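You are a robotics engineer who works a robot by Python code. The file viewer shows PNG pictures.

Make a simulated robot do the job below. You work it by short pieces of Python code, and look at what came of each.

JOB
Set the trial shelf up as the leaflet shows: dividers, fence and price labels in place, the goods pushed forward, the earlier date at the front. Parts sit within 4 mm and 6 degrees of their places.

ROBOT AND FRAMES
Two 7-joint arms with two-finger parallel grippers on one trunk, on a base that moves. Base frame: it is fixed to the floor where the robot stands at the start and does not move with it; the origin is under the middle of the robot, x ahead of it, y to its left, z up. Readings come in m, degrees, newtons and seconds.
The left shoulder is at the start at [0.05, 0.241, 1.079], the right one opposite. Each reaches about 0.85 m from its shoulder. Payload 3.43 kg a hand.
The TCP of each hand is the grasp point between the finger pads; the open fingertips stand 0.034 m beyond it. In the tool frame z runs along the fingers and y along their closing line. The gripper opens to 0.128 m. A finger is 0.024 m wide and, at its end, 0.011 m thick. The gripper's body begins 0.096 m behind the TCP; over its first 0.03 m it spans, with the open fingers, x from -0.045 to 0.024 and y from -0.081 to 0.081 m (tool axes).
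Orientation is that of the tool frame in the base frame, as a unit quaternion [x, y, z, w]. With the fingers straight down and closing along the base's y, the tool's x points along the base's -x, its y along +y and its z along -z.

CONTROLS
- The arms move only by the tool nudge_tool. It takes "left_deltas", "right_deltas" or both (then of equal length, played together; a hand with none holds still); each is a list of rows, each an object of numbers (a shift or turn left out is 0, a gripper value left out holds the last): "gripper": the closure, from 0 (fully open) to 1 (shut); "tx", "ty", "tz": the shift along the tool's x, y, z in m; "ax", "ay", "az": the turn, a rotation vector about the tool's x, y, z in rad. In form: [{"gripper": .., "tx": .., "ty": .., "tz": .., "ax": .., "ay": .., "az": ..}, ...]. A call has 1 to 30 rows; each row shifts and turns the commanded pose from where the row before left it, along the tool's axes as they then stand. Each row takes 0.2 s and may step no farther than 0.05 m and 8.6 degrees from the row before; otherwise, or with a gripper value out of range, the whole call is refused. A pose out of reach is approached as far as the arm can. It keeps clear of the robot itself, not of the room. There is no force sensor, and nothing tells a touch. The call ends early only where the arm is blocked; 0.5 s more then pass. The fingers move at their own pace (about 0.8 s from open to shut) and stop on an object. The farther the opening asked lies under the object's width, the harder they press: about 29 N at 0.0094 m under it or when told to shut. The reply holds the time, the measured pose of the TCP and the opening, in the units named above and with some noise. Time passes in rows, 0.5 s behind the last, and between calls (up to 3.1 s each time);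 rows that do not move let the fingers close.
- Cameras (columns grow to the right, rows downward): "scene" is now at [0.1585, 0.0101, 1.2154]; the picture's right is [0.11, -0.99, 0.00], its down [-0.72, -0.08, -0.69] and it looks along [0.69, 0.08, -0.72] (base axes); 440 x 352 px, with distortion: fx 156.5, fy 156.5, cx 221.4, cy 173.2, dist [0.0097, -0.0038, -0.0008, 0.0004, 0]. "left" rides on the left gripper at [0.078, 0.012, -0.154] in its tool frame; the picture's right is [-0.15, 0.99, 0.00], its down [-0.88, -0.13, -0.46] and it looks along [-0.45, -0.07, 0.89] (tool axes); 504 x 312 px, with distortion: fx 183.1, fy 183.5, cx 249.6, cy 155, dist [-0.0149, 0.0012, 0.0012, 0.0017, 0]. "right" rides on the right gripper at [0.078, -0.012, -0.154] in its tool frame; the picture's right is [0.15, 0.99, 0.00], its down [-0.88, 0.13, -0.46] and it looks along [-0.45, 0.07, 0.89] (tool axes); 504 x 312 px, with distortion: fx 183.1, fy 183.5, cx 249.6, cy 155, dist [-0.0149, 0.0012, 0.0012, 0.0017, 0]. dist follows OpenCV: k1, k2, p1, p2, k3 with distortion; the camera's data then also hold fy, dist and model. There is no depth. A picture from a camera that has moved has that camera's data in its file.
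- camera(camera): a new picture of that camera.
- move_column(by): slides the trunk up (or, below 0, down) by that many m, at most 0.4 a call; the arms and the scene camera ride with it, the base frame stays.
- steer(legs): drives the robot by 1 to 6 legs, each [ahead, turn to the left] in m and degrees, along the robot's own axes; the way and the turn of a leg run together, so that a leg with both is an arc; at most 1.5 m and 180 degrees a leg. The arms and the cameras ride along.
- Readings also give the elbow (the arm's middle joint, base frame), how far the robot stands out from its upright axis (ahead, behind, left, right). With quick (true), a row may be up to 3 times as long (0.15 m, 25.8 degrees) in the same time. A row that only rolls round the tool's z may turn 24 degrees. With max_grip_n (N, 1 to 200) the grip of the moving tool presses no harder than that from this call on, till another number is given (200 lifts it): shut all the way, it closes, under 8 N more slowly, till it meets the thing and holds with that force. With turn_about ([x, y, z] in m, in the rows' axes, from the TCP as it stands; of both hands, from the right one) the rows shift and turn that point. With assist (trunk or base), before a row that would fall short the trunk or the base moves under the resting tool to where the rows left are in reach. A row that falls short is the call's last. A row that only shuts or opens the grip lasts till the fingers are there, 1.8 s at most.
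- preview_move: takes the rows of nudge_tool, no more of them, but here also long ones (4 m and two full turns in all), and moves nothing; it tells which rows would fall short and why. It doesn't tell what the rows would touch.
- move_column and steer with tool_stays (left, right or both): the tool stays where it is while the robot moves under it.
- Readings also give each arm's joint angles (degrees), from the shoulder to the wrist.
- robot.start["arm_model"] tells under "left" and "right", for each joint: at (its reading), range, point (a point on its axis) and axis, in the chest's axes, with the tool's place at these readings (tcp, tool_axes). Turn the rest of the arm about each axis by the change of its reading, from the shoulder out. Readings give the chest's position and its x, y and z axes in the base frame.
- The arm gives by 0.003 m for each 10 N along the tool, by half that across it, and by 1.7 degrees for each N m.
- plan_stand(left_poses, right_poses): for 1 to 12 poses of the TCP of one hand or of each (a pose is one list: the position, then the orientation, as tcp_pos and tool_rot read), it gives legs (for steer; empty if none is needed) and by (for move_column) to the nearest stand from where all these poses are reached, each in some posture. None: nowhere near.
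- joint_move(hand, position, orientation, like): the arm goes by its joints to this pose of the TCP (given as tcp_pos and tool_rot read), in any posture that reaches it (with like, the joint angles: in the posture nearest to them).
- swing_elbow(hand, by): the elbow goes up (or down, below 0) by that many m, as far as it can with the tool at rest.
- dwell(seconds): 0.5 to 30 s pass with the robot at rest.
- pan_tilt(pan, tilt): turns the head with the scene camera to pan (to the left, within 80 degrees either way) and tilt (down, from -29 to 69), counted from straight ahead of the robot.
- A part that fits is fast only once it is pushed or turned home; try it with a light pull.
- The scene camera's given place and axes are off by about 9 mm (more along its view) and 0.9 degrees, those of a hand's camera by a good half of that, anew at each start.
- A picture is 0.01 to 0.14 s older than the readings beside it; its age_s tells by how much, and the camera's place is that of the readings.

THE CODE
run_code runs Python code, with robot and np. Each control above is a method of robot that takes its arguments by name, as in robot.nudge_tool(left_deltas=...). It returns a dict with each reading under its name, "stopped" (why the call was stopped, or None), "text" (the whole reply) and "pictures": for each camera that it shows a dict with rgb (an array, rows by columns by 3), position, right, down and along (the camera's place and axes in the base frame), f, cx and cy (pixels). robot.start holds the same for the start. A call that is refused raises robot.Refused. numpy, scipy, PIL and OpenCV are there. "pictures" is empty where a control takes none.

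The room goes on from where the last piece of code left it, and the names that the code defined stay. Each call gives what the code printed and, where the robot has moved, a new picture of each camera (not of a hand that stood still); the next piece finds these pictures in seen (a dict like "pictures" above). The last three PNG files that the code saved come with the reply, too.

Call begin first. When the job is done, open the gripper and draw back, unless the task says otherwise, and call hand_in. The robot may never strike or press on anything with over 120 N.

Request:
begin()

```text
The code runs in /workdir/runs/start0.
time_s: 0.0
left_tcp_pos: [0.2752, 0.2524, 1.2183]
left_tool_rot: [0.0, 1.0, 0.0, 0.0]
left_grip_width: 0.1278
left_joint angles: [-2.7, 138.9, 49.9, 96.3, -29.9, 112.7, -135.7]
left_elbow: [0.072, 0.4348, 1.3227]
right_tcp_pos: [0.304, -0.0212, 1.1577]
right_tool_rot: [0.0, 1.0, 0.0, 0.001]
right_grip_width: 0.1282
right_joint angles: [123.8, 12.4, -67.9, 89.8, -53.2, 115.2, -87.3]
right_elbow: [0.3015, -0.2909, 1.2562]
trunk travel left (down, up): [-0.25, 0.151]
robot x, y, heading: [-0.0018, 0.0023, -0.0]
stands out: [0.368, 0.28, 0.508, 0.354]
chest position: [-0.0, 0.0002, 1.0787]
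chest axes: [[1.0, 0.0, 0.0], [0.0, 1.0, 0.0], [0.0, 0.0, 1.0]]
head pan, tilt: [6.5, 46.3]
at 0 s; pictures: scene, right, left
```

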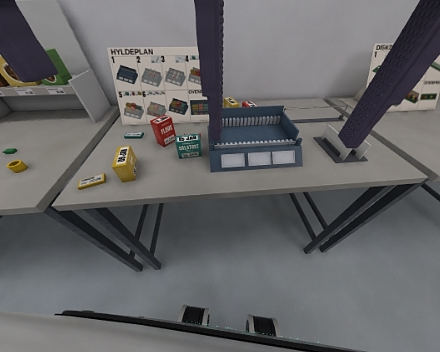

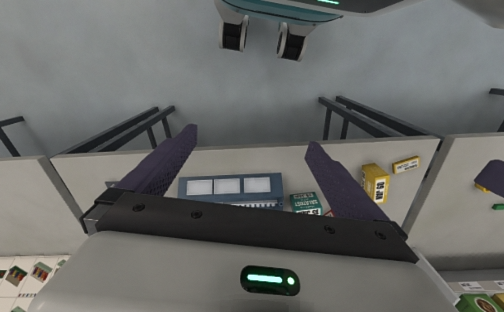

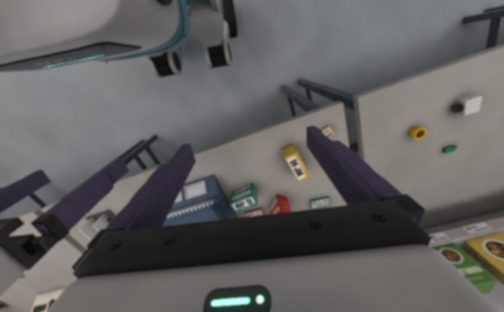

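```python
import cv2, os, json
from PIL import Image
print(os.getcwd())
st=robot.start
print({k:v for k,v in st.items() if k not in('pictures',)})
for k,p in st['pictures'].items():
    print(k,{a:b for a,b in p.items() if a!='rgb'})
def big(p,name,box=None,s=3):
    im=p['rgb'] if isinstance(p,dict) else p
    if box: im=im[box[1]:box[3],box[0]:box[2]]
    im=cv2.resize(im,None,fx=s,fy=s,interpolation=cv2.INTER_CUBIC)
    Image.fromarray(im).save(name)
big(st['pictures']['scene'],'a.png',(60,30,400,220),4)
```

```text
/workdir/runs/start0
{'stopped': None, 'text': 'time_s: 0.0\nleft_tcp_pos: [0.2752, 0.2524, 1.2183]\nleft_tool_rot: [0.0, 1.0, 0.0, 0.0]\nleft_grip_width: 0.1278\nleft_joint angles: [-2.7, 138.9, 49.9, 96.3, -29.9, 112.7, -135.7]\nleft_elbow: [0.072, 0.4348, 1.3227]\nright_tcp_pos: [0.304, -0.0212, 1.1577]\nright_tool_rot: [0.0, 1.0, 0.0, 0.001]\nright_grip_width: 0.1282\nright_joint angles: [123.8, 12.4, -67.9, 89.8, -53.2, 115.2, -87.3]\nright_elbow: [0.3015, -0.2909, 1.2562]\ntrunk travel left (down, up): [-0.25, 0.151]\nrobot x, y, heading: [-0.0018, 0.0023, -0.0]\nstands out: [0.368, 0.28, 0.508, 0.354]\nchest position: [-0.0, 0.0002, 1.0787]\nchest axes: [[1.0, 0.0, 0.0], [0.0, 1.0, 0.0], [0.0, 0.0, 1.0]]\nhead pan, tilt: [6.5, 46.3]', 'time_s': 0.0, 'left_tcp_pos': [0.2752, 0.2524, 1.2183], 'left_tool_rot': [0.0, 1.0, 0.0, 0.0], 'left_grip_width': 0.1278, 'left_joint angles': [-2.7, 138.9, 49.9, 96.3, -29.9, 112.7, -135.7], 'left_elbow': [0.072, 0.4348, 1.3227], 'right_tcp_pos': [0.304, -0.0212, 1.1577], 'right_tool_rot': [0.0, 1.0, 0.0, 0.001], 'right_grip_width': 0.1282, 'right_joint angles': [123.8, 12.4, -67.9, 89.8, -53.2, 115.2, -87.3], 'right_elbow': [0.3015, -0.2909, 1.2562], 'trunk travel left (down, up)': [-0.25, 0.151], 'robot x, y, heading':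 [-0.0018, 0.0023, -0.0], 'stands out': [0.368, 0.28, 0.508, 0.354], 'chest position': [-0.0, 0.0002, 1.0787], 'chest axes': [[1.0, 0.0, 0.0], [0.0, 1.0, 0.0], [0.0, 0.0, 1.0]], 'head pan, tilt': [6.5, 46.3], 'arm_model': {'left': {'at': [-2.73, 138.88, 49.87, 96.29, -29.9, 112.72, -135.66], 'range': [[-66.0, 170.0], [-23.0, 147.0], [-147.0, 147.0], [2.0, 144.0], [-164.0, 164.0], [-115.0, 115.0], [-172.0, 172.0]], 'point': [[0.05, 0.1767, 0.0], [0.05, 0.2411, 0.0], [0.0533, 0.3023, 0.07], [0.0745, 0.4335, 0.2427], [0.14, 0.3834, 0.2958], [0.2746, 0.2519, 0.3745], [0.2746, 0.2519, 0.3195]], 'axis': [[0.0, -1.0, 0.0], [0.9989, 0.0, -0.0477], [-0.0359, -0.6576, -0.7525], [0.7435, 0.4855, -0.4598], [-0.6598, 0.6446, -0.3862], [0.6988, 0.7153, 0.0], [0.0, -0.0001, 1.0]], 'slides': [False, False, False, False, False, False, False], 'tcp': [0.2746, 0.2519, 0.1385], 'tool_axes': [[-1.0, 0.0, 0.0], [0.0, 1.0, 0.0001], [0.0, 0.0001, -1.0]]}, 'right': {'at': [123.84, 12.36, -67.86, 89.81, -53.17, 115.16, -87.3], 'range': [[-66.0, 170.0], [-23.0, 147.0], [-147.0, 147.0], [2.0, 144.0], [-164.0, 164.0], [-115.0, 115.0], [-172.0, 172.0]], 'point': [[0.05, -0.1768, 0.0], [0.05, -0.2412, 0.0], [0.1255, -0.2611, 0.0506], [0.3006, -0.2894, 0.1771], [0.3128, -0.207, 0.2288], [0.3041, -0.0225, 0.3155], [0.3041, -0.0225, 0.2605]], 'axis': [[0.0, -1.0, 0.0], [0.5568, 0.0, -0.8306], [0.8114, -0.2141, 0.5439], [-0.5828, -0.3682, 0.7245], [-0.0425, 0.9041, 0.4253], [-0.9989, -0.047, 0.0001], [-0.0001, 0.0001, -1.0]], 'slides': [False, False, False, False, False, False, False], 'tcp': [0.3041, -0.0225, 0.0795], 'tool_axes': [[-1.0, 0.0001, 0.0001], [0.0001, 1.0, 0.0001], [-0.0001, 0.0001, -1.0]]}}}
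scene {'position': array([0.1585, 0.0101, 1.2154]), 'right': array([ 0.1136, -0.9935,  0.    ]), 'down': array([-0.7182, -0.0821, -0.6909]), 'along': array([ 0.6865,  0.0785, -0.7229]), 'f': 156.5, 'cx': 221.4, 'cy': 173.2, 'fy': 156.5, 'dist': array([ 0.0097, -0.0038, -0.0008,  0.0004,  0.    ]), 'model': 'radial', 'age_s': 0.042}
right {'position': array([ 0.2276, -0.034 ,  1.3124]), 'right': array([-1.472e-01,  9.891e-01,  9.000e-04]), 'down': array([0.8803, 0.1307, 0.4561]), 'along': array([ 0.451 ,  0.068 , -0.8899]), 'f': 183.1, 'cx': 249.6, 'cy': 155.0, 'fy': 183.5, 'dist': array([-0.0149,  0.0012,  0.0012,  0.0017,  0.    ]), 'model': 'radial', 'age_s': 0.036}
left {'position': array([0.1973, 0.2641, 1.3718]), 'right': array([1.463e-01, 9.892e-01, 5.000e-04]), 'down': array([ 0.8803, -0.1303,  0.4564]), 'along': array([ 0.4515, -0.0664, -0.8898]), 'f': 183.1, 'cx': 249.6, 'cy': 155.0, 'fy': 183.5, 'dist': array([-0.0149,  0.0012,  0.0012,  0.0017,  0.    ]), 'model': 'radial', 'age_s': 0.04}
at 0 s; pictures: a.png
```

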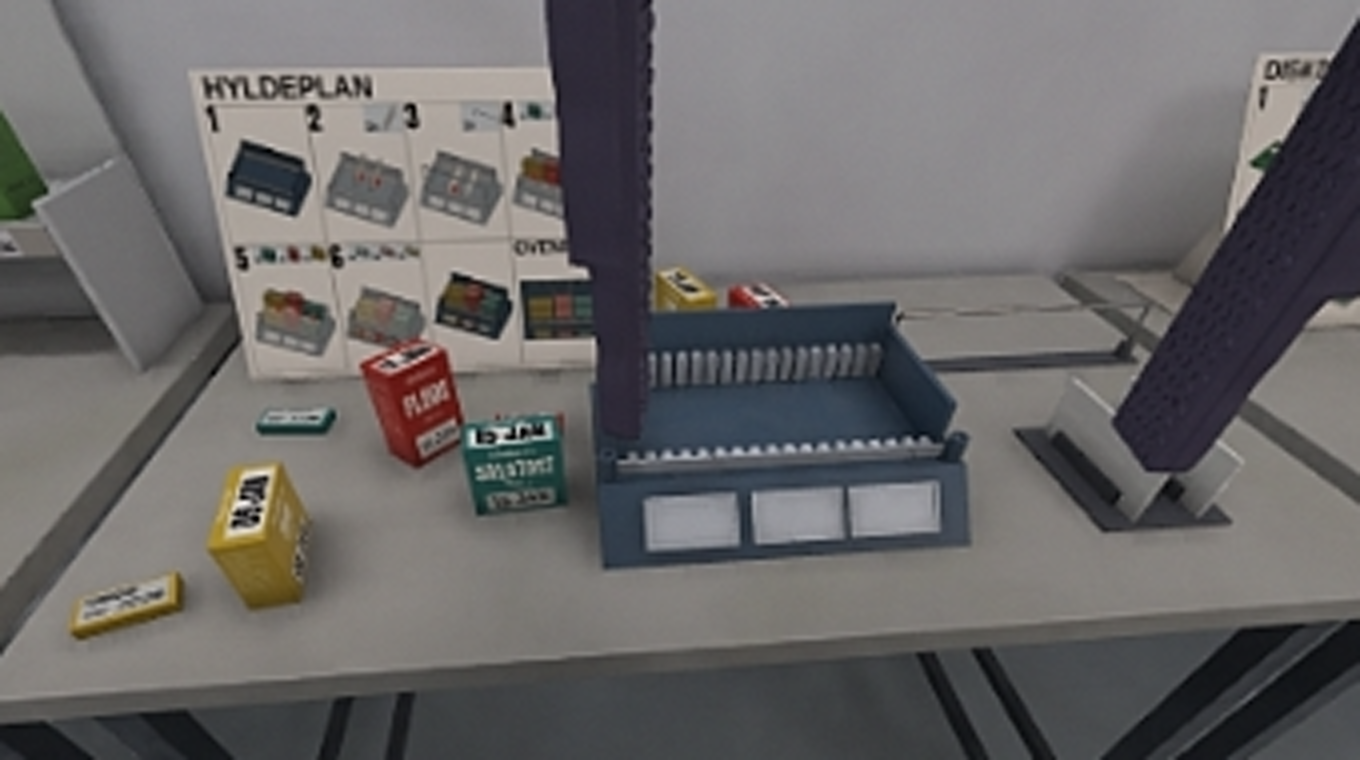

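```python
from scipy.spatial.transform import Rotation as Ro
np.set_printoptions(precision=4,suppress=True,linewidth=150)
def Kof(p): return np.array([[p['f'],0,p['cx']],[0,p.get('fy',p['f']),p['cy']],[0,0,1.]])
def Rof(p): return np.array([p['right'],p['down'],p['along']]).T
def ray(p,uv):
    x=cv2.undistortPoints(np.array([[uv]],float),Kof(p),np.array(p['dist'],float))[0,0]
    d=Rof(p)@np.array([x[0],x[1],1.]); return np.array(p['position']),d/np.linalg.norm(d)
def proj(p,X):
    X=np.atleast_2d(np.array(X,float)); Xc=(X-np.array(p['position']))@Rof(p)
    uv,_=cv2.projectPoints(Xc,np.zeros(3),np.zeros(3),Kof(p),np.array(p['dist'],float))
    return uv[:,0]
def onz(p,uv,z):
    o,d=ray(p,uv); return o+d*(z-o[2])/d[2]
def onplane(p,uv,P0,n):
    o,d=ray(p,uv); n=np.array(n,float); return o+d*((np.array(P0)-o)@n)/(d@n)
def tri(obs):
    A=np.zeros((3,3));b=np.zeros(3)
    for p,uv in obs:
        o,d=ray(p,uv);M=np.eye(3)-np.outer(d,d);A+=M;b+=M@o
    X=np.linalg.solve(A,b)
    return X,[np.round(proj(p,X)[0]-np.array(uv),1) for p,uv in obs]
P0=st['pictures']
print(tri([(P0['scene'],(211,172)),(P0['right'],(282,173))]))
print(tri([(P0['scene'],(302.5,166)),(P0['right'],(179,177))]))
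print(tri([(P0['scene'],(51,207)),(P0['right'],(441,138)),(P0['left'],(344,101))]))
big(P0['right'],'a.png',None,3)
big(P0['left'],'b.png',None,3)
```

```text
(array([0.4839, 0.087 , 0.8808]), [array([-2.7, -1.7]), array([-3. , -1.9])])
(array([ 0.5415, -0.1945,  0.8792]), [array([-2.1, -1.2]), array([-1.9, -1.5])])
(array([0.3368, 0.5174, 0.8355]), [array([-3.7, -0.6]), array([-3.8, -0.3]), array([ 0., -0.])])
at 0 s; pictures: a.png, b.png
```

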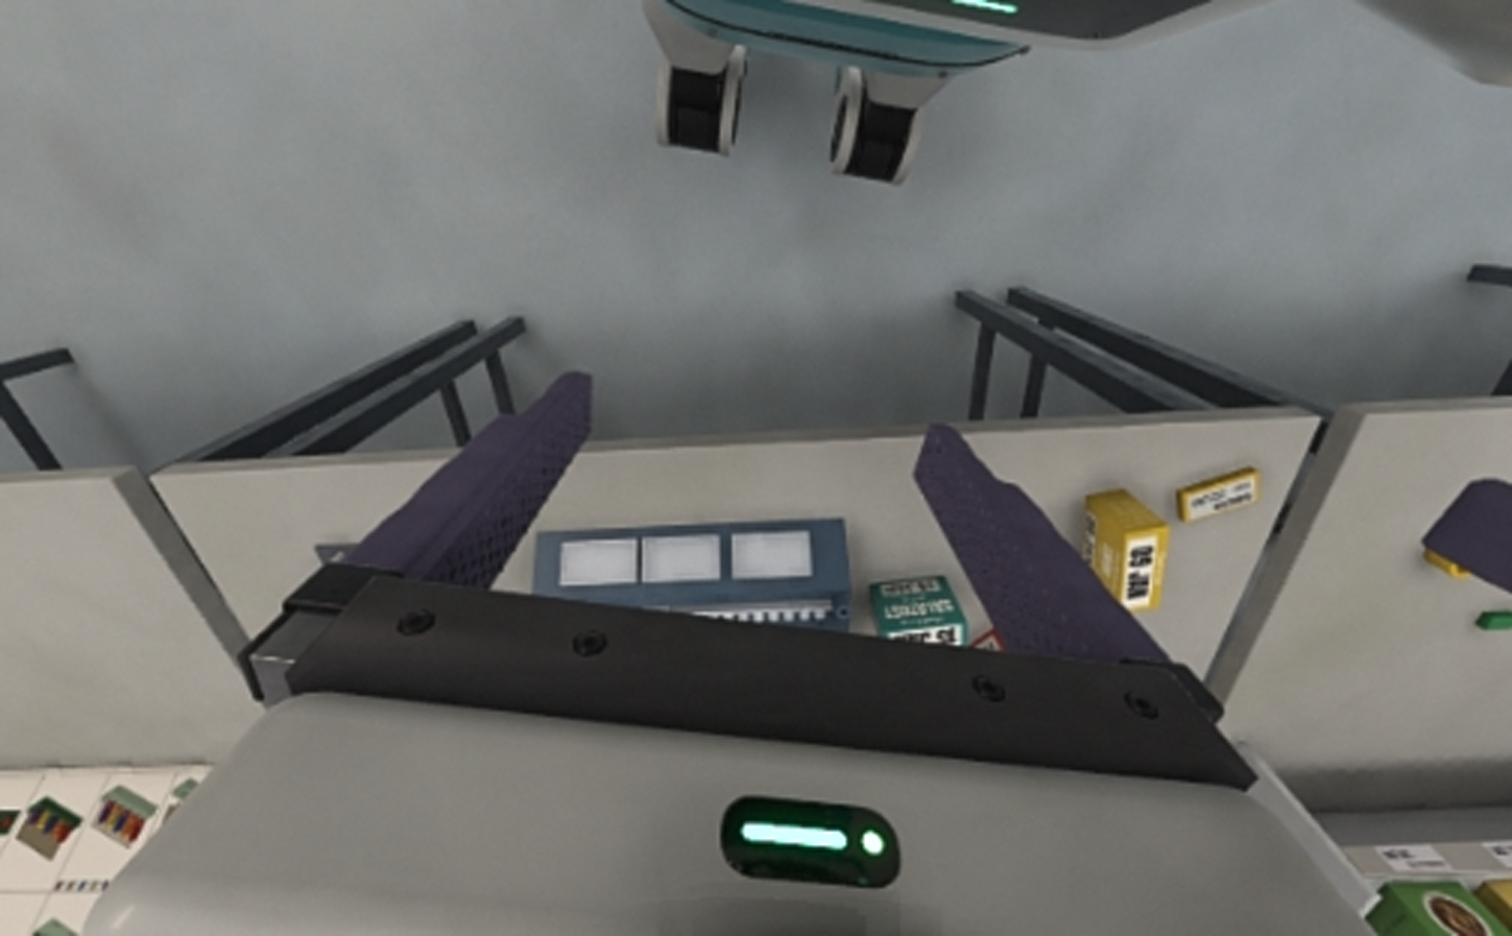

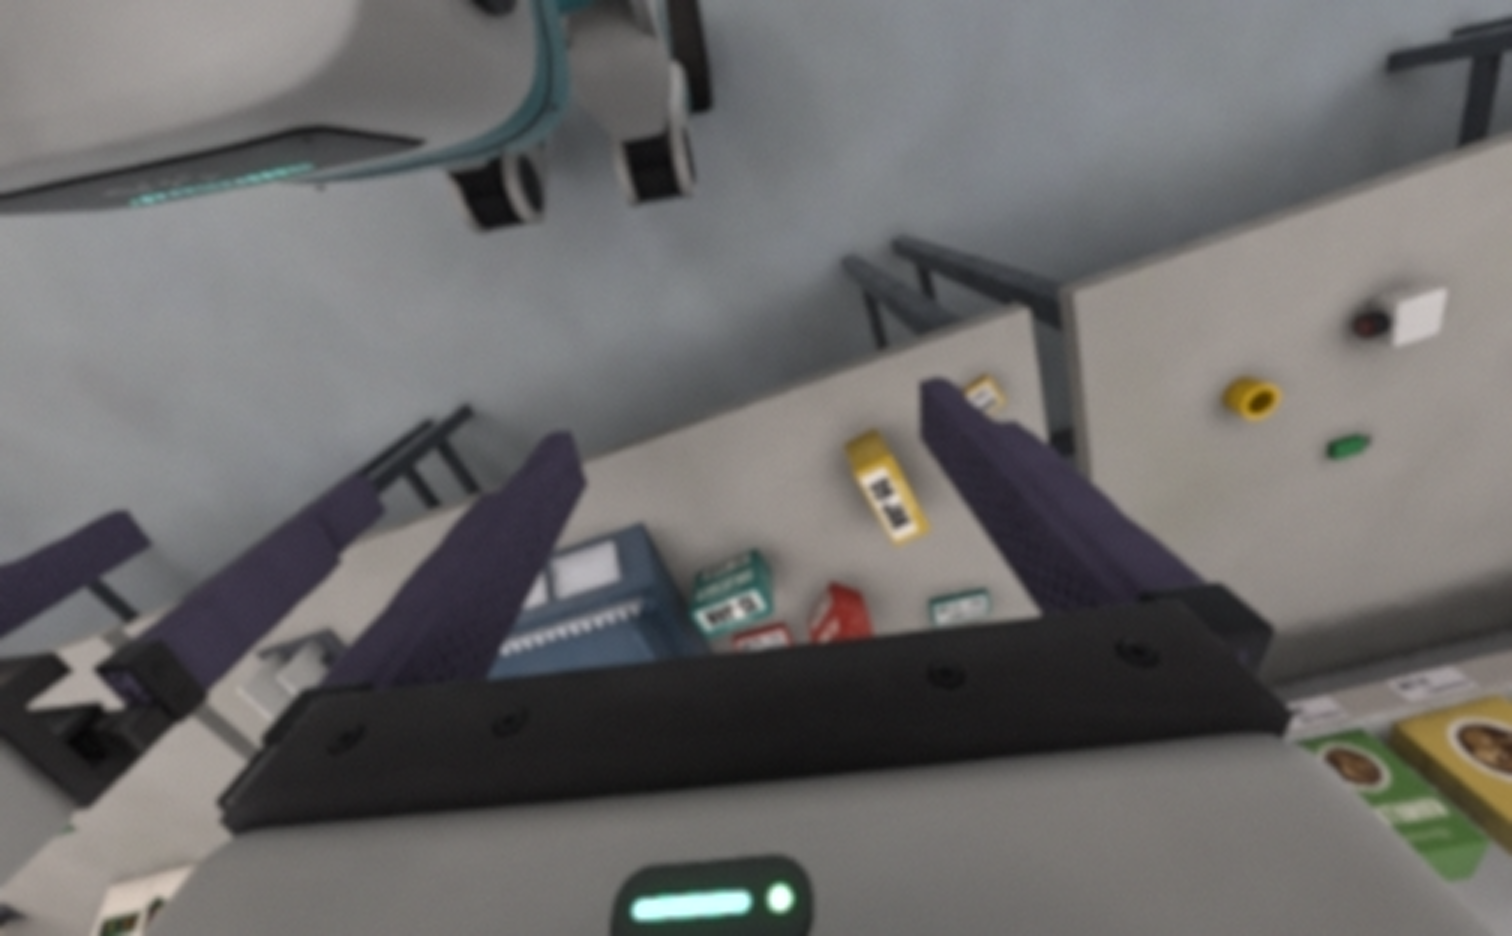

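```python
S={}
def upd(r):
    for k,v in r.items():
        if k not in('pictures','text'): S[k]=v
    return r
upd(st)
def pose(h): return np.array(S[h+'_tcp_pos']),Ro.from_quat(S[h+'_tool_rot'])
def mkrows(p0,R0,p1,R1,step=0.04,ang=8.,nmin=1):
    dp=np.array(p1)-p0; rv=(R0.inv()*R1).as_rotvec()
    n=max(nmin,int(np.ceil(np.linalg.norm(dp)/step)),int(np.ceil(np.degrees(np.linalg.norm(rv))/ang)))
    rows=[];R=R0
    for i in range(n):
        t=R.inv().apply(dp/n);a=rv/n
        rows.append(dict(tx=float(t[0]),ty=float(t[1]),tz=float(t[2]),ax=float(a[0]),ay=float(a[1]),az=float(a[2])))
        R=R*Ro.from_rotvec(a)
    return rows
def show(h=None):
    for hh in ([h] if h else ['left','right']):
        p,R=pose(hh); print(hh,p,'x',R.as_matrix()[:,0].round(3),'z',R.as_matrix()[:,2].round(3),'w',S[hh+'_grip_width'],'q',S[hh+'_joint angles'],'el',S[hh+'_elbow'])
def RD(yaw=0,pitch=0,roll=0):
    # fingers down; yaw about base z; pitch>0 tips the fingers ahead (along yawed x); roll>0 tips fingers to the yawed +y
    return Ro.from_euler('z',yaw,degrees=True)*Ro.from_euler('y',-pitch,degrees=True)*Ro.from_euler('x',roll,degrees=True)*Ro.from_quat([0,1,0,0])
def prev(h,p1,R1,p0=None,R0=None):
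    if p0 is None: p0,R0=pose(h)
    rows=mkrows(p0,R0,p1,R1,0.05,8.5)
    if len(rows)>30: rows=mkrows(p0,R0,p1,R1,0.1,17)
    r=robot.preview_move(**{h+'_deltas':rows}); return r['text']
def go(h,p1=None,R1=None,step=0.04,ang=8.,grip=None,nmin=1,**kw):
    p0,R0=pose(h)
    if p1 is None:p1=p0
    if R1 is None:R1=R0
    rows=mkrows(p0,R0,p1,R1,step,ang,nmin)
    if grip is not None: rows[0]['gripper']=grip
    for i in range(0,len(rows),30):
        r=upd(robot.nudge_tool(**{h+'_deltas':rows[i:i+30]},**kw))
        if r['stopped']: print('STOPPED',r['stopped']); break
    p,R=pose(h); e=p-np.array(p1); ea=np.degrees((R1.inv()*R).magnitude())
    if np.linalg.norm(e)>0.003 or ea>1: print('off by',e,ea)
    return r
print(prev('right',[0.30,-0.30,1.16],RD()))
r=go('right',[0.30,-0.30,1.16],RD())
print(r['text'],r['pictures'].keys())
r=robot.camera(camera='scene');print(r['text'],r.keys())
big(r['pictures']['scene'],'a.png',(60,30,400,220),4)
```

```text
every row is in reach
time_s: 1.9
left_tcp_pos: [0.2752, 0.2525, 1.2181]
left_tool_rot: [0.0, 1.0, 0.0, 0.0]
left_grip_width: 0.1278
left_joint angles: [-2.7, 138.8, 49.8, 96.5, -29.9, 112.6, -135.6]
left_elbow: [0.0723, 0.4316, 1.3236]
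right_tcp_pos: [0.2981, -0.3001, 1.1615]
right_tool_rot: [0.0, 1.0, 0.003, -0.001]
right_grip_width: 0.1282
right_joint angles: [163.7, 56.3, -118.1, 103.8, -43.4, 115.2, -131.7]
right_elbow: [0.1127, -0.4861, 1.2561]
right joints allow a turn about the tool's z of: [300.0, -40.0]
trunk travel left (down, up): [-0.25, 0.151]
robot x, y, heading: [-0.0018, 0.0023, -0.0]
stands out: [0.346, 0.28, 0.509, 0.56]
chest position: [0.0014, -0.0001, 1.0794]
chest axes: [[1.0, 0.0001, -0.0001], [-0.0001, 1.0, -0.0001], [0.0001, 0.0001, 1.0]]
head pan, tilt: [6.5, 46.3] dict_keys([])
taken dict_keys(['stopped', 'text', 'taken', 'pictures'])
at 2 s; pictures: scene, right, a.png
```

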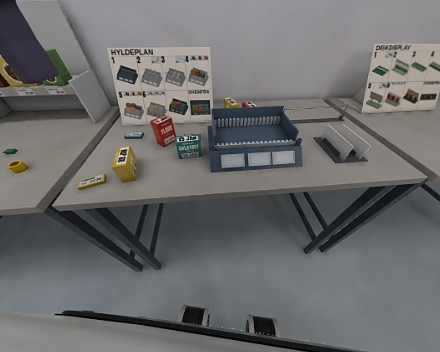

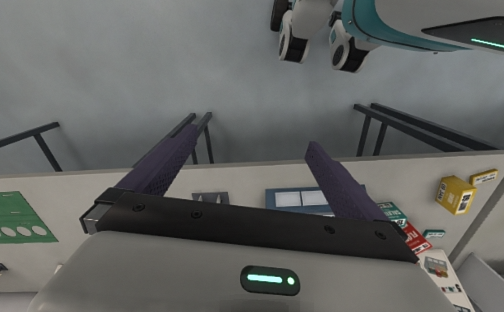

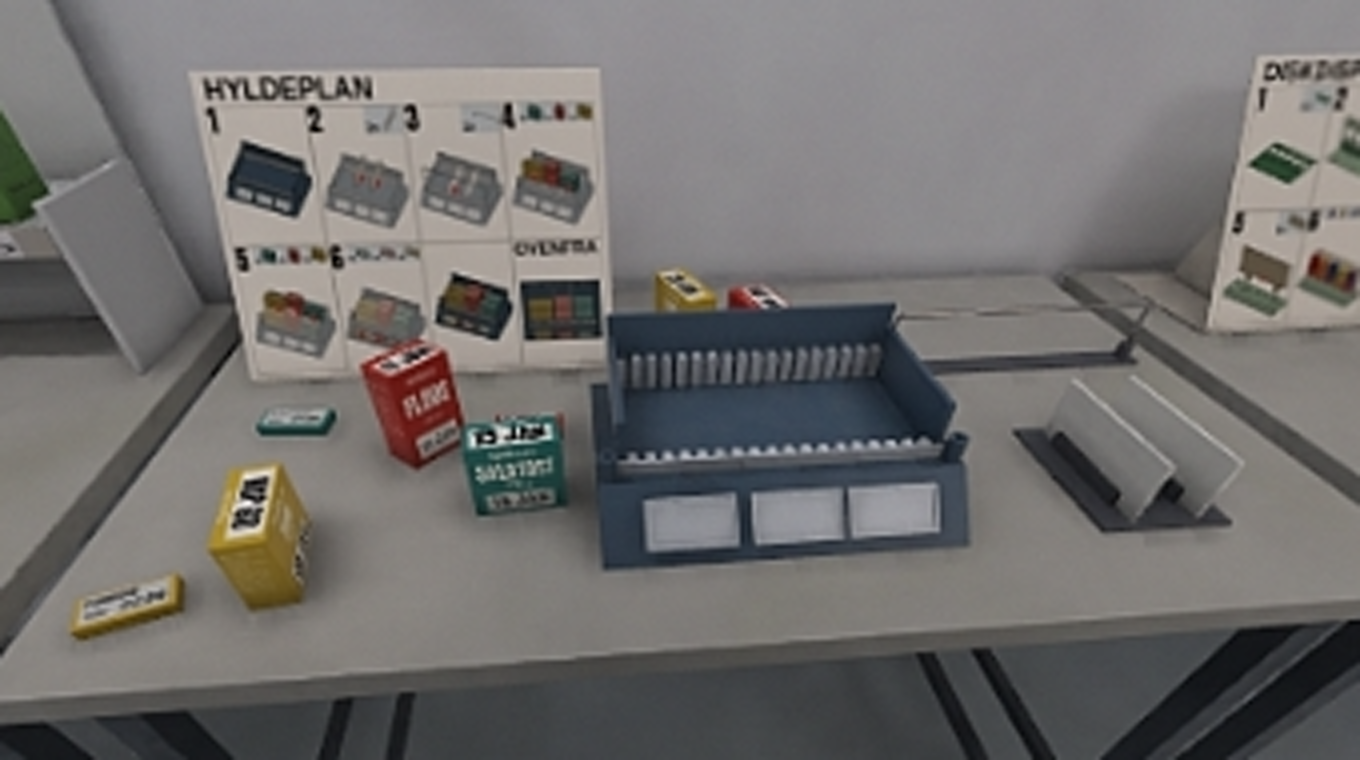

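```python
P1=dict(seen)
print(tri([(P1['right'],(265,189)),(P0['right'],(179,177))]))
print(tri([(P1['right'],(497,169)),(P0['right'],(419,156))]))
sc=P1['scene']
def sz(u,v,z=0.85): return onz(sc,(60+u/4,30+v/4),z)
for n,uv in dict(leafBL=(250,380),leafBR=(610,365),shelfFL=(604,568),shelfFR=(970,545),standFL=(1105,530),standFR=(1230,522),standBL=(1015,430),fenceR=(1135,355),yel=(275,605),green=(520,510),red=(415,465),ylab=(128,615),glab=(296,430),tblFL=(0,700),tblFR=(1360,600),tblB=(700,285)).items(): print(n,sz(*uv))
big(P1['right'],'a.png',None,3)
```

```text
(array([ 0.5765, -0.2041,  0.8376]), [array([ 0., -0.]), array([0., 0.])])
(array([0.3922, 0.4813, 0.8506]), [array([-0.1,  0.3]), array([ 0.1, -0.2])])
leafBL [0.7565 0.5324 0.85  ]
leafBR [0.839  0.1303 0.85  ]
shelfFL [0.5078 0.0842 0.85  ]
shelfFR [ 0.5693 -0.2179  0.85  ]
standFL [ 0.6015 -0.3372  0.85  ]
standFR [ 0.6243 -0.4485  0.85  ]
standBL [ 0.7511 -0.3046  0.85  ]
fenceR [ 0.9316 -0.4924  0.85  ]
yel [0.4396 0.3293 0.85  ]
green [0.5706 0.1703 0.85  ]
red [0.624  0.2877 0.85  ]
ylab [0.4175 0.4341 0.85  ]
glab [0.6672 0.4309 0.85  ]
tblFL [0.3384 0.469  0.85  ]
tblFR [ 0.5394 -0.5005  0.85  ]
tblB [1.0827 0.0373 0.85  ]
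at 2 s; pictures: a.png
```

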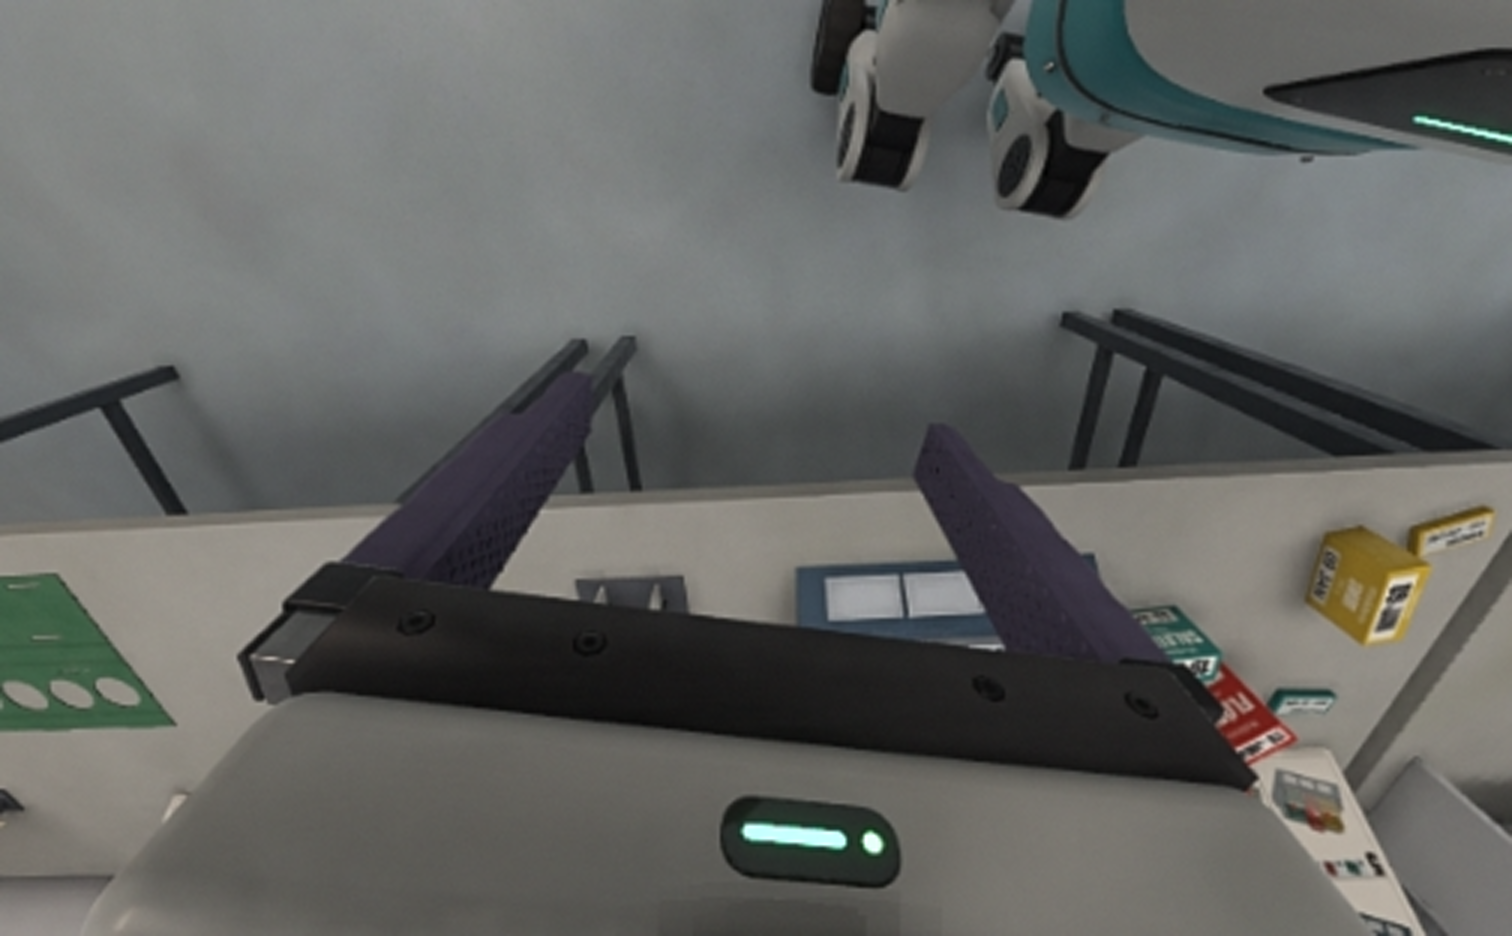

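```python
r=upd(robot.steer(legs=[[0,11.6],[0.14,0]]))
print(r['text'])
r=upd(robot.pan_tilt(pan=0,tilt=35))
```

```text
time_s: 4.3
left_tcp_pos: [0.357, 0.3278, 1.2171]
left_tool_rot: [-0.098, 0.995, 0.0, 0.0]
left_grip_width: 0.1278
left_joint angles: [-2.7, 138.8, 49.8, 96.5, -29.9, 112.6, -135.6]
left_elbow: [0.1265, 0.4697, 1.3196]
right_tcp_pos: [0.4882, -0.2077, 1.1615]
right_tool_rot: [-0.096, 0.995, -0.001, 0.0]
right_grip_width: 0.1282
right_joint angles: [163.5, 56.0, -117.9, 103.7, -43.5, 115.2, -131.6]
right_elbow: [0.34, -0.432, 1.2591]
trunk travel left (down, up): [-0.251, 0.15]
robot x, y, heading: [0.1339, 0.0258, 11.3]
stands out: [0.347, 0.28, 0.508, 0.559]
chest position: [0.1372, 0.0277, 1.0791]
chest axes: [[0.9811, 0.1937, -0.0003], [-0.1937, 0.9811, 0.0], [0.0003, 0.0, 1.0]]
head pan, tilt: [6.5, 46.3]
at 5 s; pictures: scene, right, left
```

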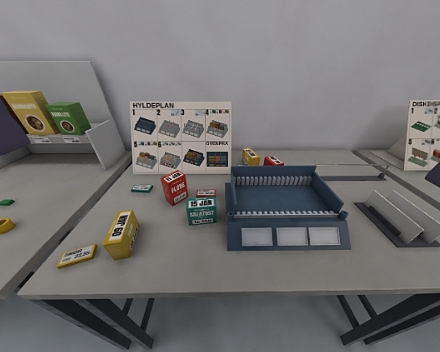

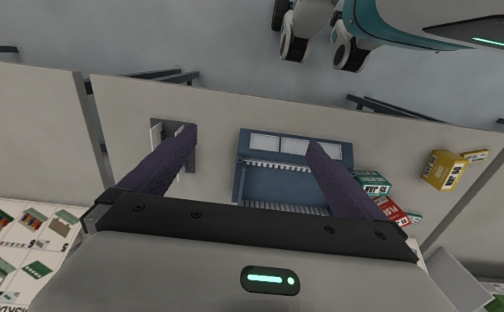

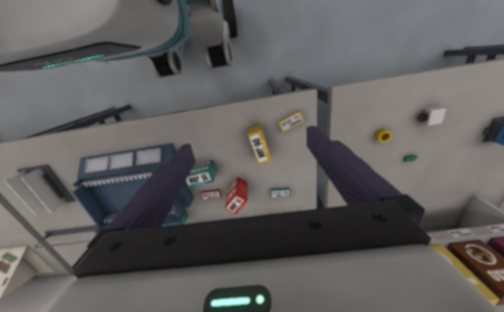

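```python
P2=dict(seen)
YAW=11.6
RT=Ro.from_euler('z',YAW,degrees=True)
def B(u,v=None,z=None):
    p=np.array(u if v is None else [u,v,z],float); return RT.apply(p)
def T(p): return RT.inv().apply(np.array(p,float))
def RDt(yaw=0,pitch=0,roll=0): return RD(yaw+YAW,pitch,roll)
def showT(h):
    p,R=pose(h); M=(RT.inv()*R).as_matrix()
    print(h,'T',T(p),'x',M[:,0].round(3),'z',M[:,2].round(3),'w',S[h+'_grip_width'],'q',S[h+'_joint angles'],'el',T(S[h+'_elbow']).round(3),'chestz',S['chest position'][2])
for a,b in [((107.5,47.5),(128,102)),((210,47),(230.5,101.5)),((122.5,125),(132.5,175))]:
    X,e=tri([(P1['scene'],a),(P2['scene'],b)]);print(T(X),e)
big(P2['scene'],'a.png',(40,80,440,300),4)
```

```text
[0.9317 0.3347 1.1172] [array([-0.6, -0.6]), array([0.5, 0.5])]
[ 1.1087 -0.0511  1.0889] [array([-0.2,  0.1]), array([ 0.2, -0.1])]
[0.8499 0.3704 0.849 ] [array([0., 0.]), array([-0., -0.])]
at 5 s; pictures: a.png
```

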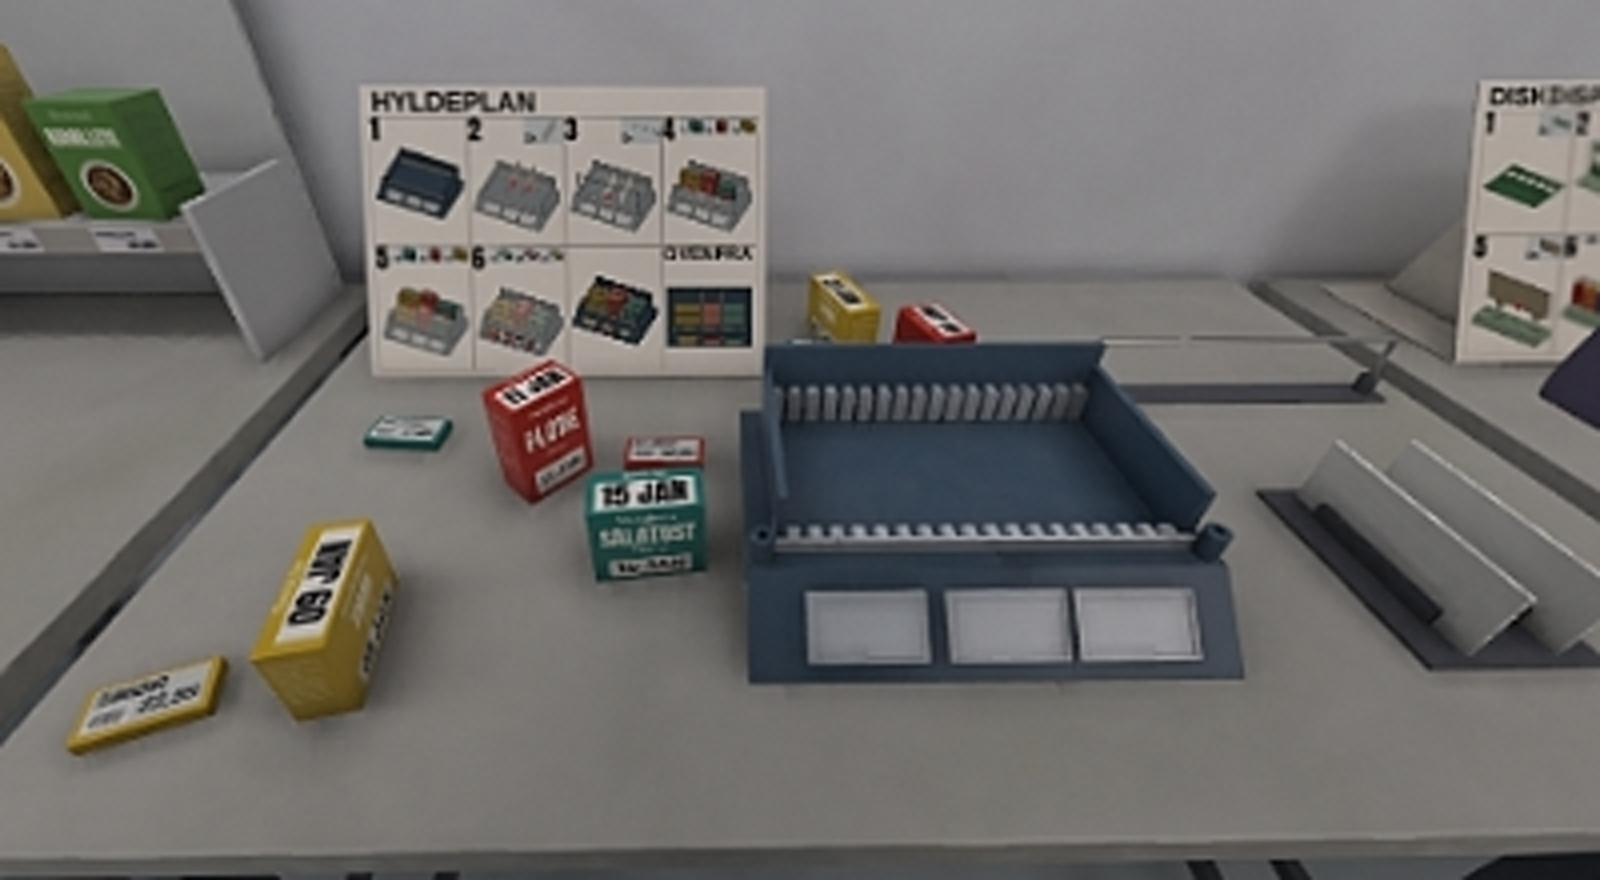

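```python
print(prev('left',B(0.40,0.45,1.2),RDt()))
go('left',B(0.40,0.45,1.2),RDt())
print(prev('right',B(0.76,0.12,1.08),RDt(10,55)))
showT('left');showT('right')
```

```text
left hand would fall short: row 5 (row 5: joint 6, 7 at its end (1 is at the shoulder); short by 0.011 m and 0.0 degrees; another posture of the arm reaches the last pose; with assist the robot looks for a place from which the rows are in reach)
off by [ 0.0034 -0.0128 -0.0007] 0.3624120976159103
every row is in reach
left T [0.4007 0.4367 1.1993] x [-1.     0.    -0.001] z [ 0.001 -0.006 -1.   ] w 0.1278 q [19.9, 134.4, 8.7, 90.3, -42.5, 115.7, -172.4] el [0.137 0.462 1.293] chestz 1.0794
right T [ 0.4368 -0.3019  1.1614] x [-1.    0.01  0.  ] z [-0.    -0.002 -1.   ] w 0.1282 q [163.5, 56.0, -117.9, 103.8, -43.5, 115.2, -131.5] el [ 0.25  -0.49   1.258] chestz 1.0794
at 7 s; pictures: scene, left
```

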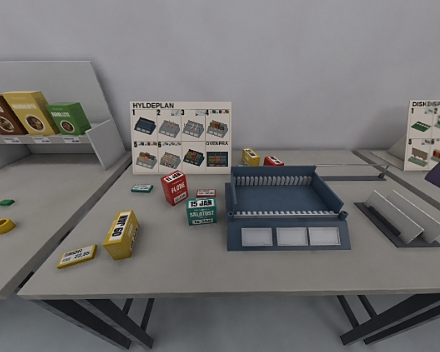

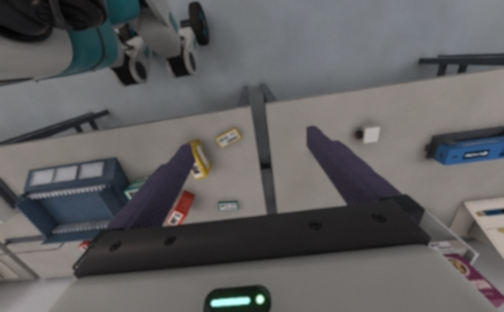

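```python
go('right',B(0.76,0.12,1.08),RDt(10,55))
showT('right')
def cam(h): return robot.camera(camera=h)['pictures'][h]
def bigr(p,name,box=None,s=3):
    im=p['rgb'] if isinstance(p,dict) else p
    if box: im=im[box[1]:box[3],box[0]:box[2]]
    big(np.ascontiguousarray(im[::-1,::-1]),name,None,s)
p=cam('right');bigr(p,'a.png');L=[p]
```

```text
off by [-0.      0.0002  0.0033] 0.3579278994225708
right T [0.76   0.1202 1.0833] x [-0.565 -0.1   -0.819] z [ 0.805  0.148 -0.574] w 0.1282 q [131.0, -10.5, -119.0, 70.0, -93.3, 52.2, -101.6] el [ 0.424 -0.173  1.269] chestz 1.0789
at 10 s; pictures: scene, right, a.png
```

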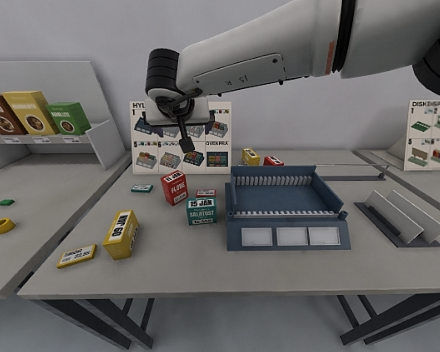

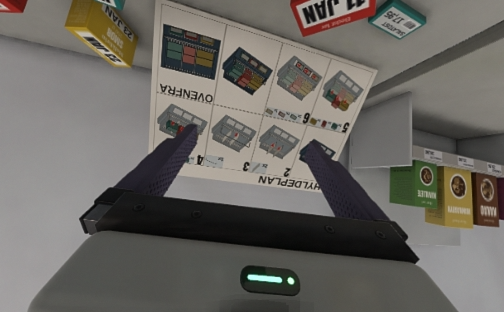

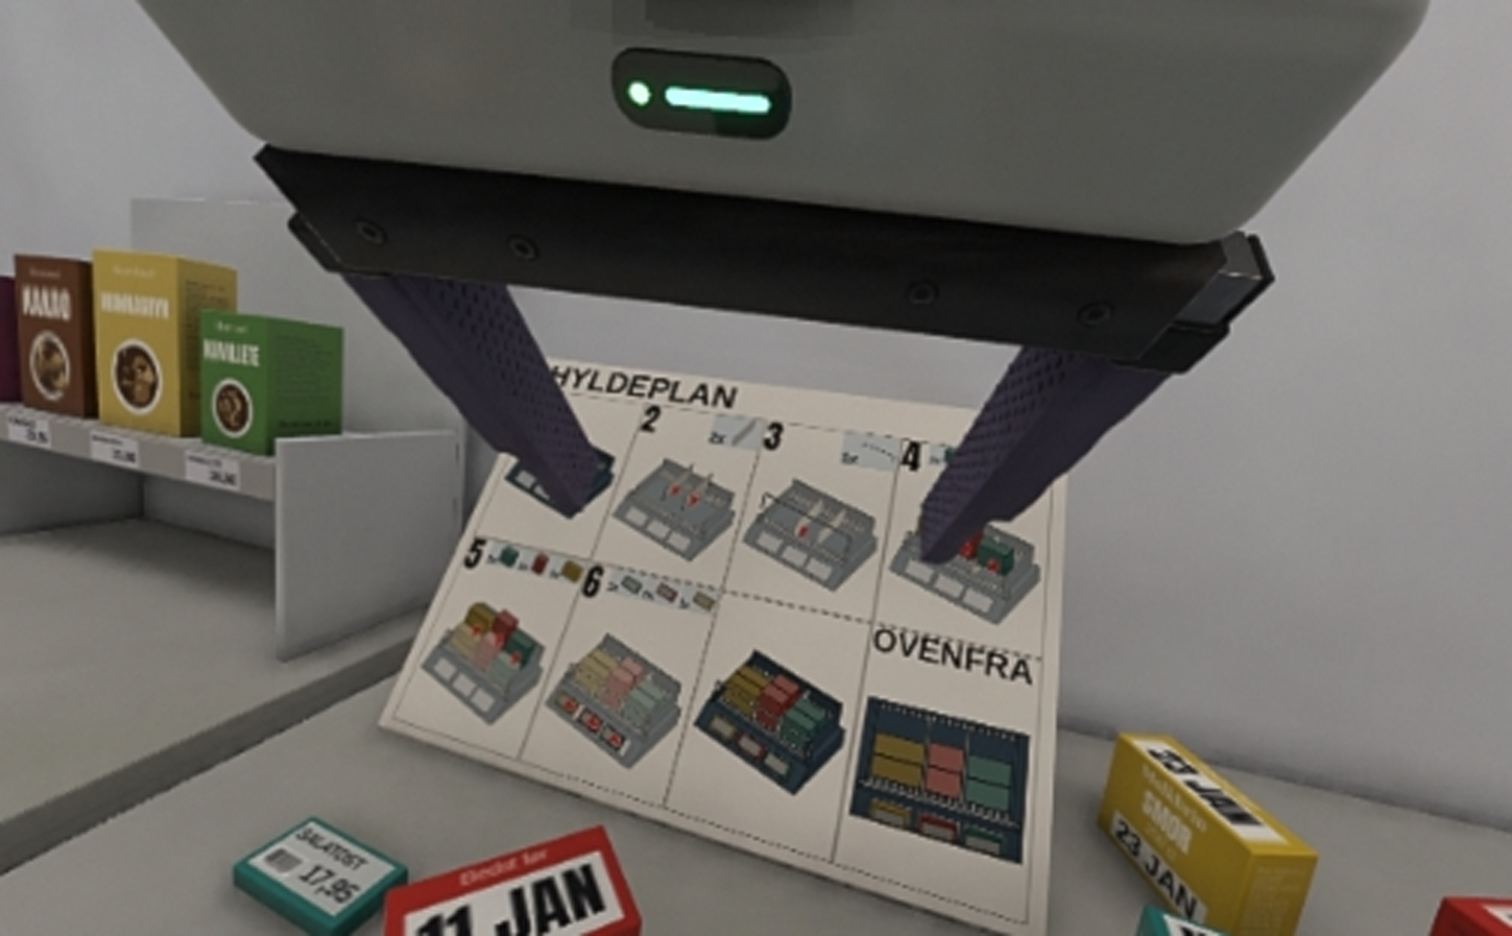

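```python
def ur(X,Y,s=3): return (503-((X+0.5)/s-0.5),311-((Y+0.5)/s-0.5))
def s4(X,Y,o=(40,80),s=4): return (o[0]+(X+0.5)/s-0.5,o[1]+(Y+0.5)/s-0.5)
for a,b in [(ur(380,724),s4(371,378)),(ur(1047,935),s4(767,378)),(ur(868,698),s4(668,288)),(ur(1028,735),s4(752,288)),(ur(1022,862),s4(753,349)),(ur(650,420),s4(474,129)),(ur(772,436),s4(570,129)),(ur(911,456),s4(668,129))]:
    X,e=tri([(L[0],a),(P2['scene'],b)]);print(T(X),e)
```

```text
[0.8432 0.3664 0.8657] [array([-0.2, -3.9]), array([-1. , -1.5])]
[ 0.9314 -0.0552  0.795 ] [array([ 0.2, -0.4]), array([ 0.1, -0.1])]
[1.0809 0.0739 0.8403] [array([ 0., -0.]), array([ 0., -0.])]
[ 0.9871 -0.0369  0.8906] [array([ 0.3, -1.2]), array([ 0.1, -0.5])]
[ 0.9488 -0.038   0.8258] [array([ 0.2, -0.3]), array([ 0.1, -0.1])]
[0.9269 0.2368 1.0826] [array([-2.3,  1.1]), array([-1. ,  0.9])]
[0.9534 0.1563 1.0787] [array([-3.8, -0.4]), array([-2. ,  0.2])]
[1.0204 0.0644 1.0679] [array([-2.8, -2.5]), array([-1.6, -1.1])]
at 10 s; pictures: none, as the robot has not moved
```

```python
go('right',B(0.79,-0.02,1.07),RDt(10,55))
showT('right')
p=cam('right');bigr(p,'a.png');L.append(p)
```

```text
off by [-0.0037  0.0014 -0.0015] 0.3470546218977152
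right T [ 0.7867 -0.0178  1.0685] x [-0.563 -0.094 -0.821] z [ 0.809  0.143 -0.571] w 0.1282 q [133.7, 9.9, -126.8, 87.8, -101.2, 43.0, -100.6] el [ 0.42  -0.282  1.284] chestz 1.0788
at 12 s; pictures: scene, right, a.png
```

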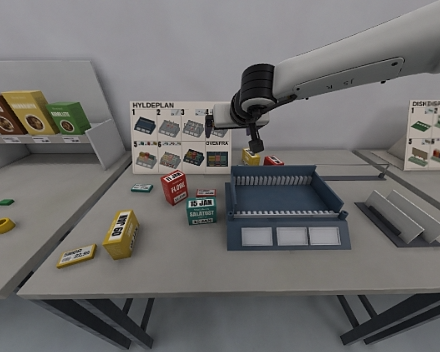

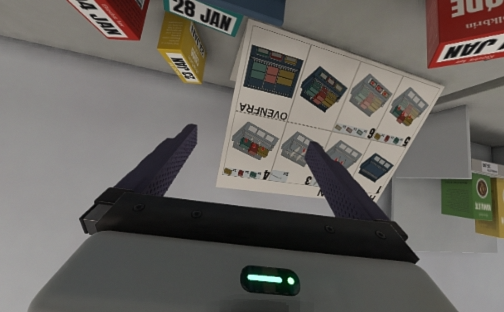

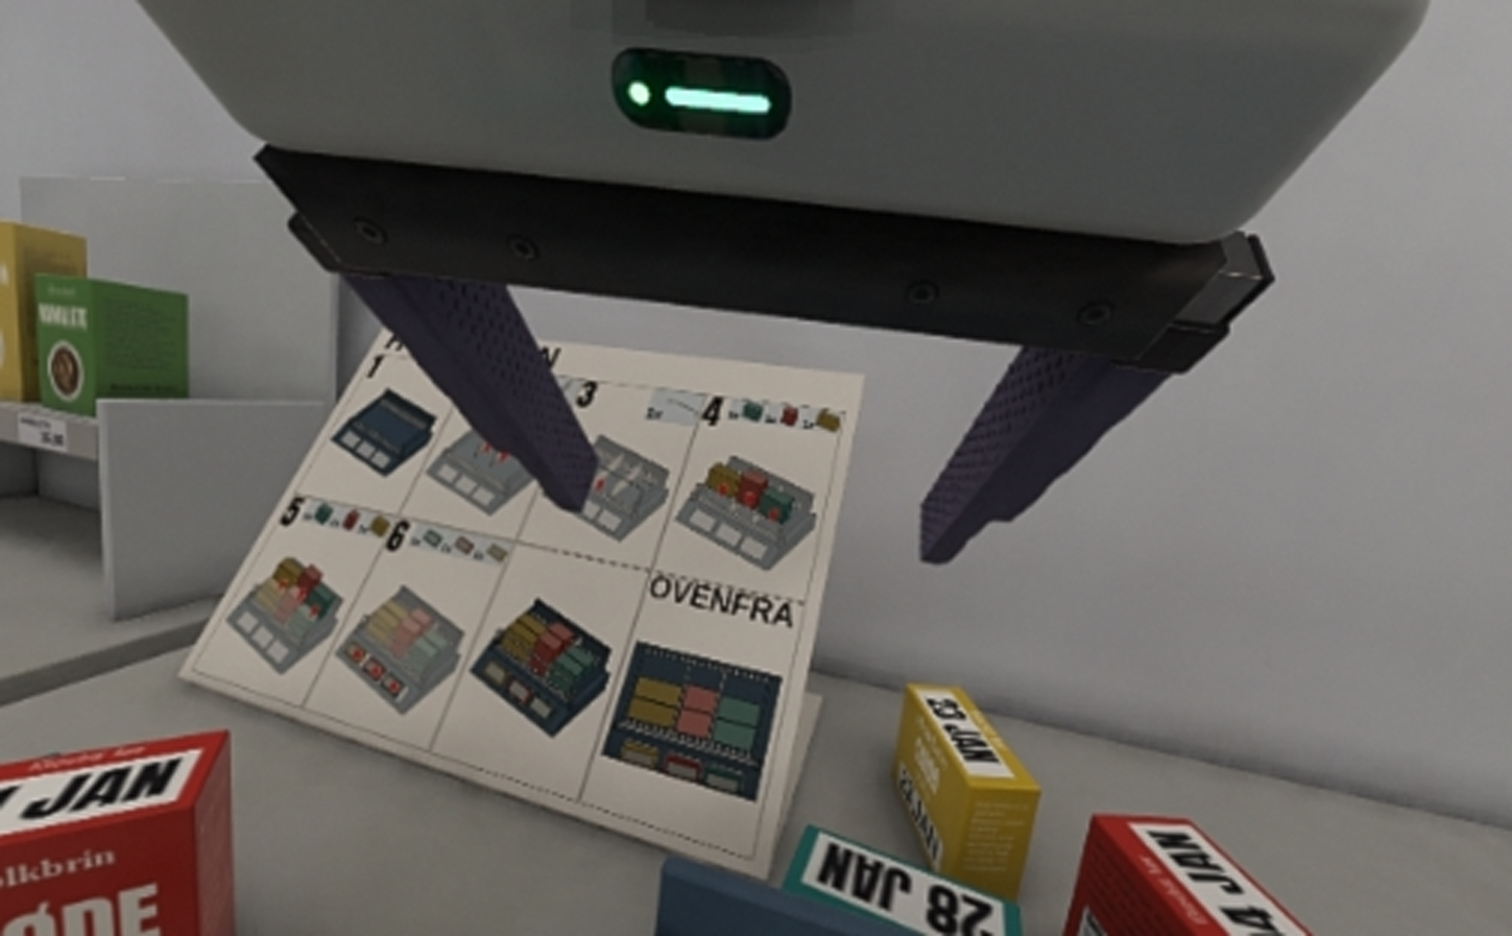

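```python
pts=[]
for a,b in [((380,724),(179,677)),((868,698),(638,642)),((1028,735),(782,676)),((1022,862),(756,801)),((850,817),(603,755)),((772,436),(586,394)),((911,456),(711,411)),((474,554),(290,512)),((592,582),(397,536))]:
    X,e=tri([(L[0],ur(*a)),(L[1],ur(*b))]);print(T(X),e);pts.append(T(X))
pts=np.array(pts);c=np.polyfit(pts[:,2],pts[:,0],1);print(c)
from PIL import ImageDraw
def ortho(p,O,ex,ey,w,h,res,interp=cv2.INTER_CUBIC):
    # O top-left in T frame; ex right, ey down
    nx,ny=int(round(w/res)),int(round(h/res))
    gx,gy=np.meshgrid((np.arange(nx)+.5)*res,(np.arange(ny)+.5)*res)
    X=np.array(O)+gx.reshape(-1,1)*np.array(ex)+gy.reshape(-1,1)*np.array(ey)
    Xc=(RT.apply(X)-np.array(p['position']))@Rof(p)
    x=Xc[:,0]/Xc[:,2];y=Xc[:,1]/Xc[:,2];r2=x*x+y*y;k1,k2,p1,p2,k3=p['dist']
    f=1+k1*r2+k2*r2*r2
    u=p['f']*(x*f+2*p1*x*y+p2*(r2+2*x*x))+p['cx'];v=p['fy']*(y*f+p1*(r2+2*y*y)+2*p2*x*y)+p['cy']
    bad=(Xc[:,2]<=0.01)|(r2>4);u[bad]=-10;v[bad]=-10
    return cv2.remap(p['rgb'],u.reshape(ny,nx).astype('f4'),v.reshape(ny,nx).astype('f4'),interp)
lup=np.array([c[0],0,1]);lup/=np.linalg.norm(lup)
im=ortho(L[0],[np.polyval(c,1.13),0.39,1.13],[0,-1,0],-lup,0.45,0.33,0.0003)
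Image.fromarray(im).save('a.png')
```

```text
[0.8617 0.3882 0.8563] [array([ 0., -0.]), array([-0.,  0.])]
[0.9108 0.0755 0.9353] [array([-0.1,  0.6]), array([ 0.2, -0.6])]
[ 0.911  -0.0144  0.936 ] [array([-0. ,  0.5]), array([ 0.1, -0.5])]
[ 0.8778 -0.0148  0.883 ] [array([ 0., -0.]), array([-0.,  0.])]
[0.8773 0.0751 0.8818] [array([-0.1,  0.8]), array([ 0.2, -0.7])]
[0.9908 0.1731 1.076 ] [array([-0.1,  0.3]), array([ 0.1, -0.3])]
[0.9878 0.0719 1.0758] [array([-0.1,  0.3]), array([ 0.1, -0.3])]
[0.921  0.3705 0.9641] [array([-0. ,  0.1]), array([ 0.1, -0.1])]
[0.9237 0.273  0.9626] [array([-0.1,  0.3]), array([ 0.1, -0.3])]
[0.5766 0.3689]
at 12 s; pictures: a.png
```

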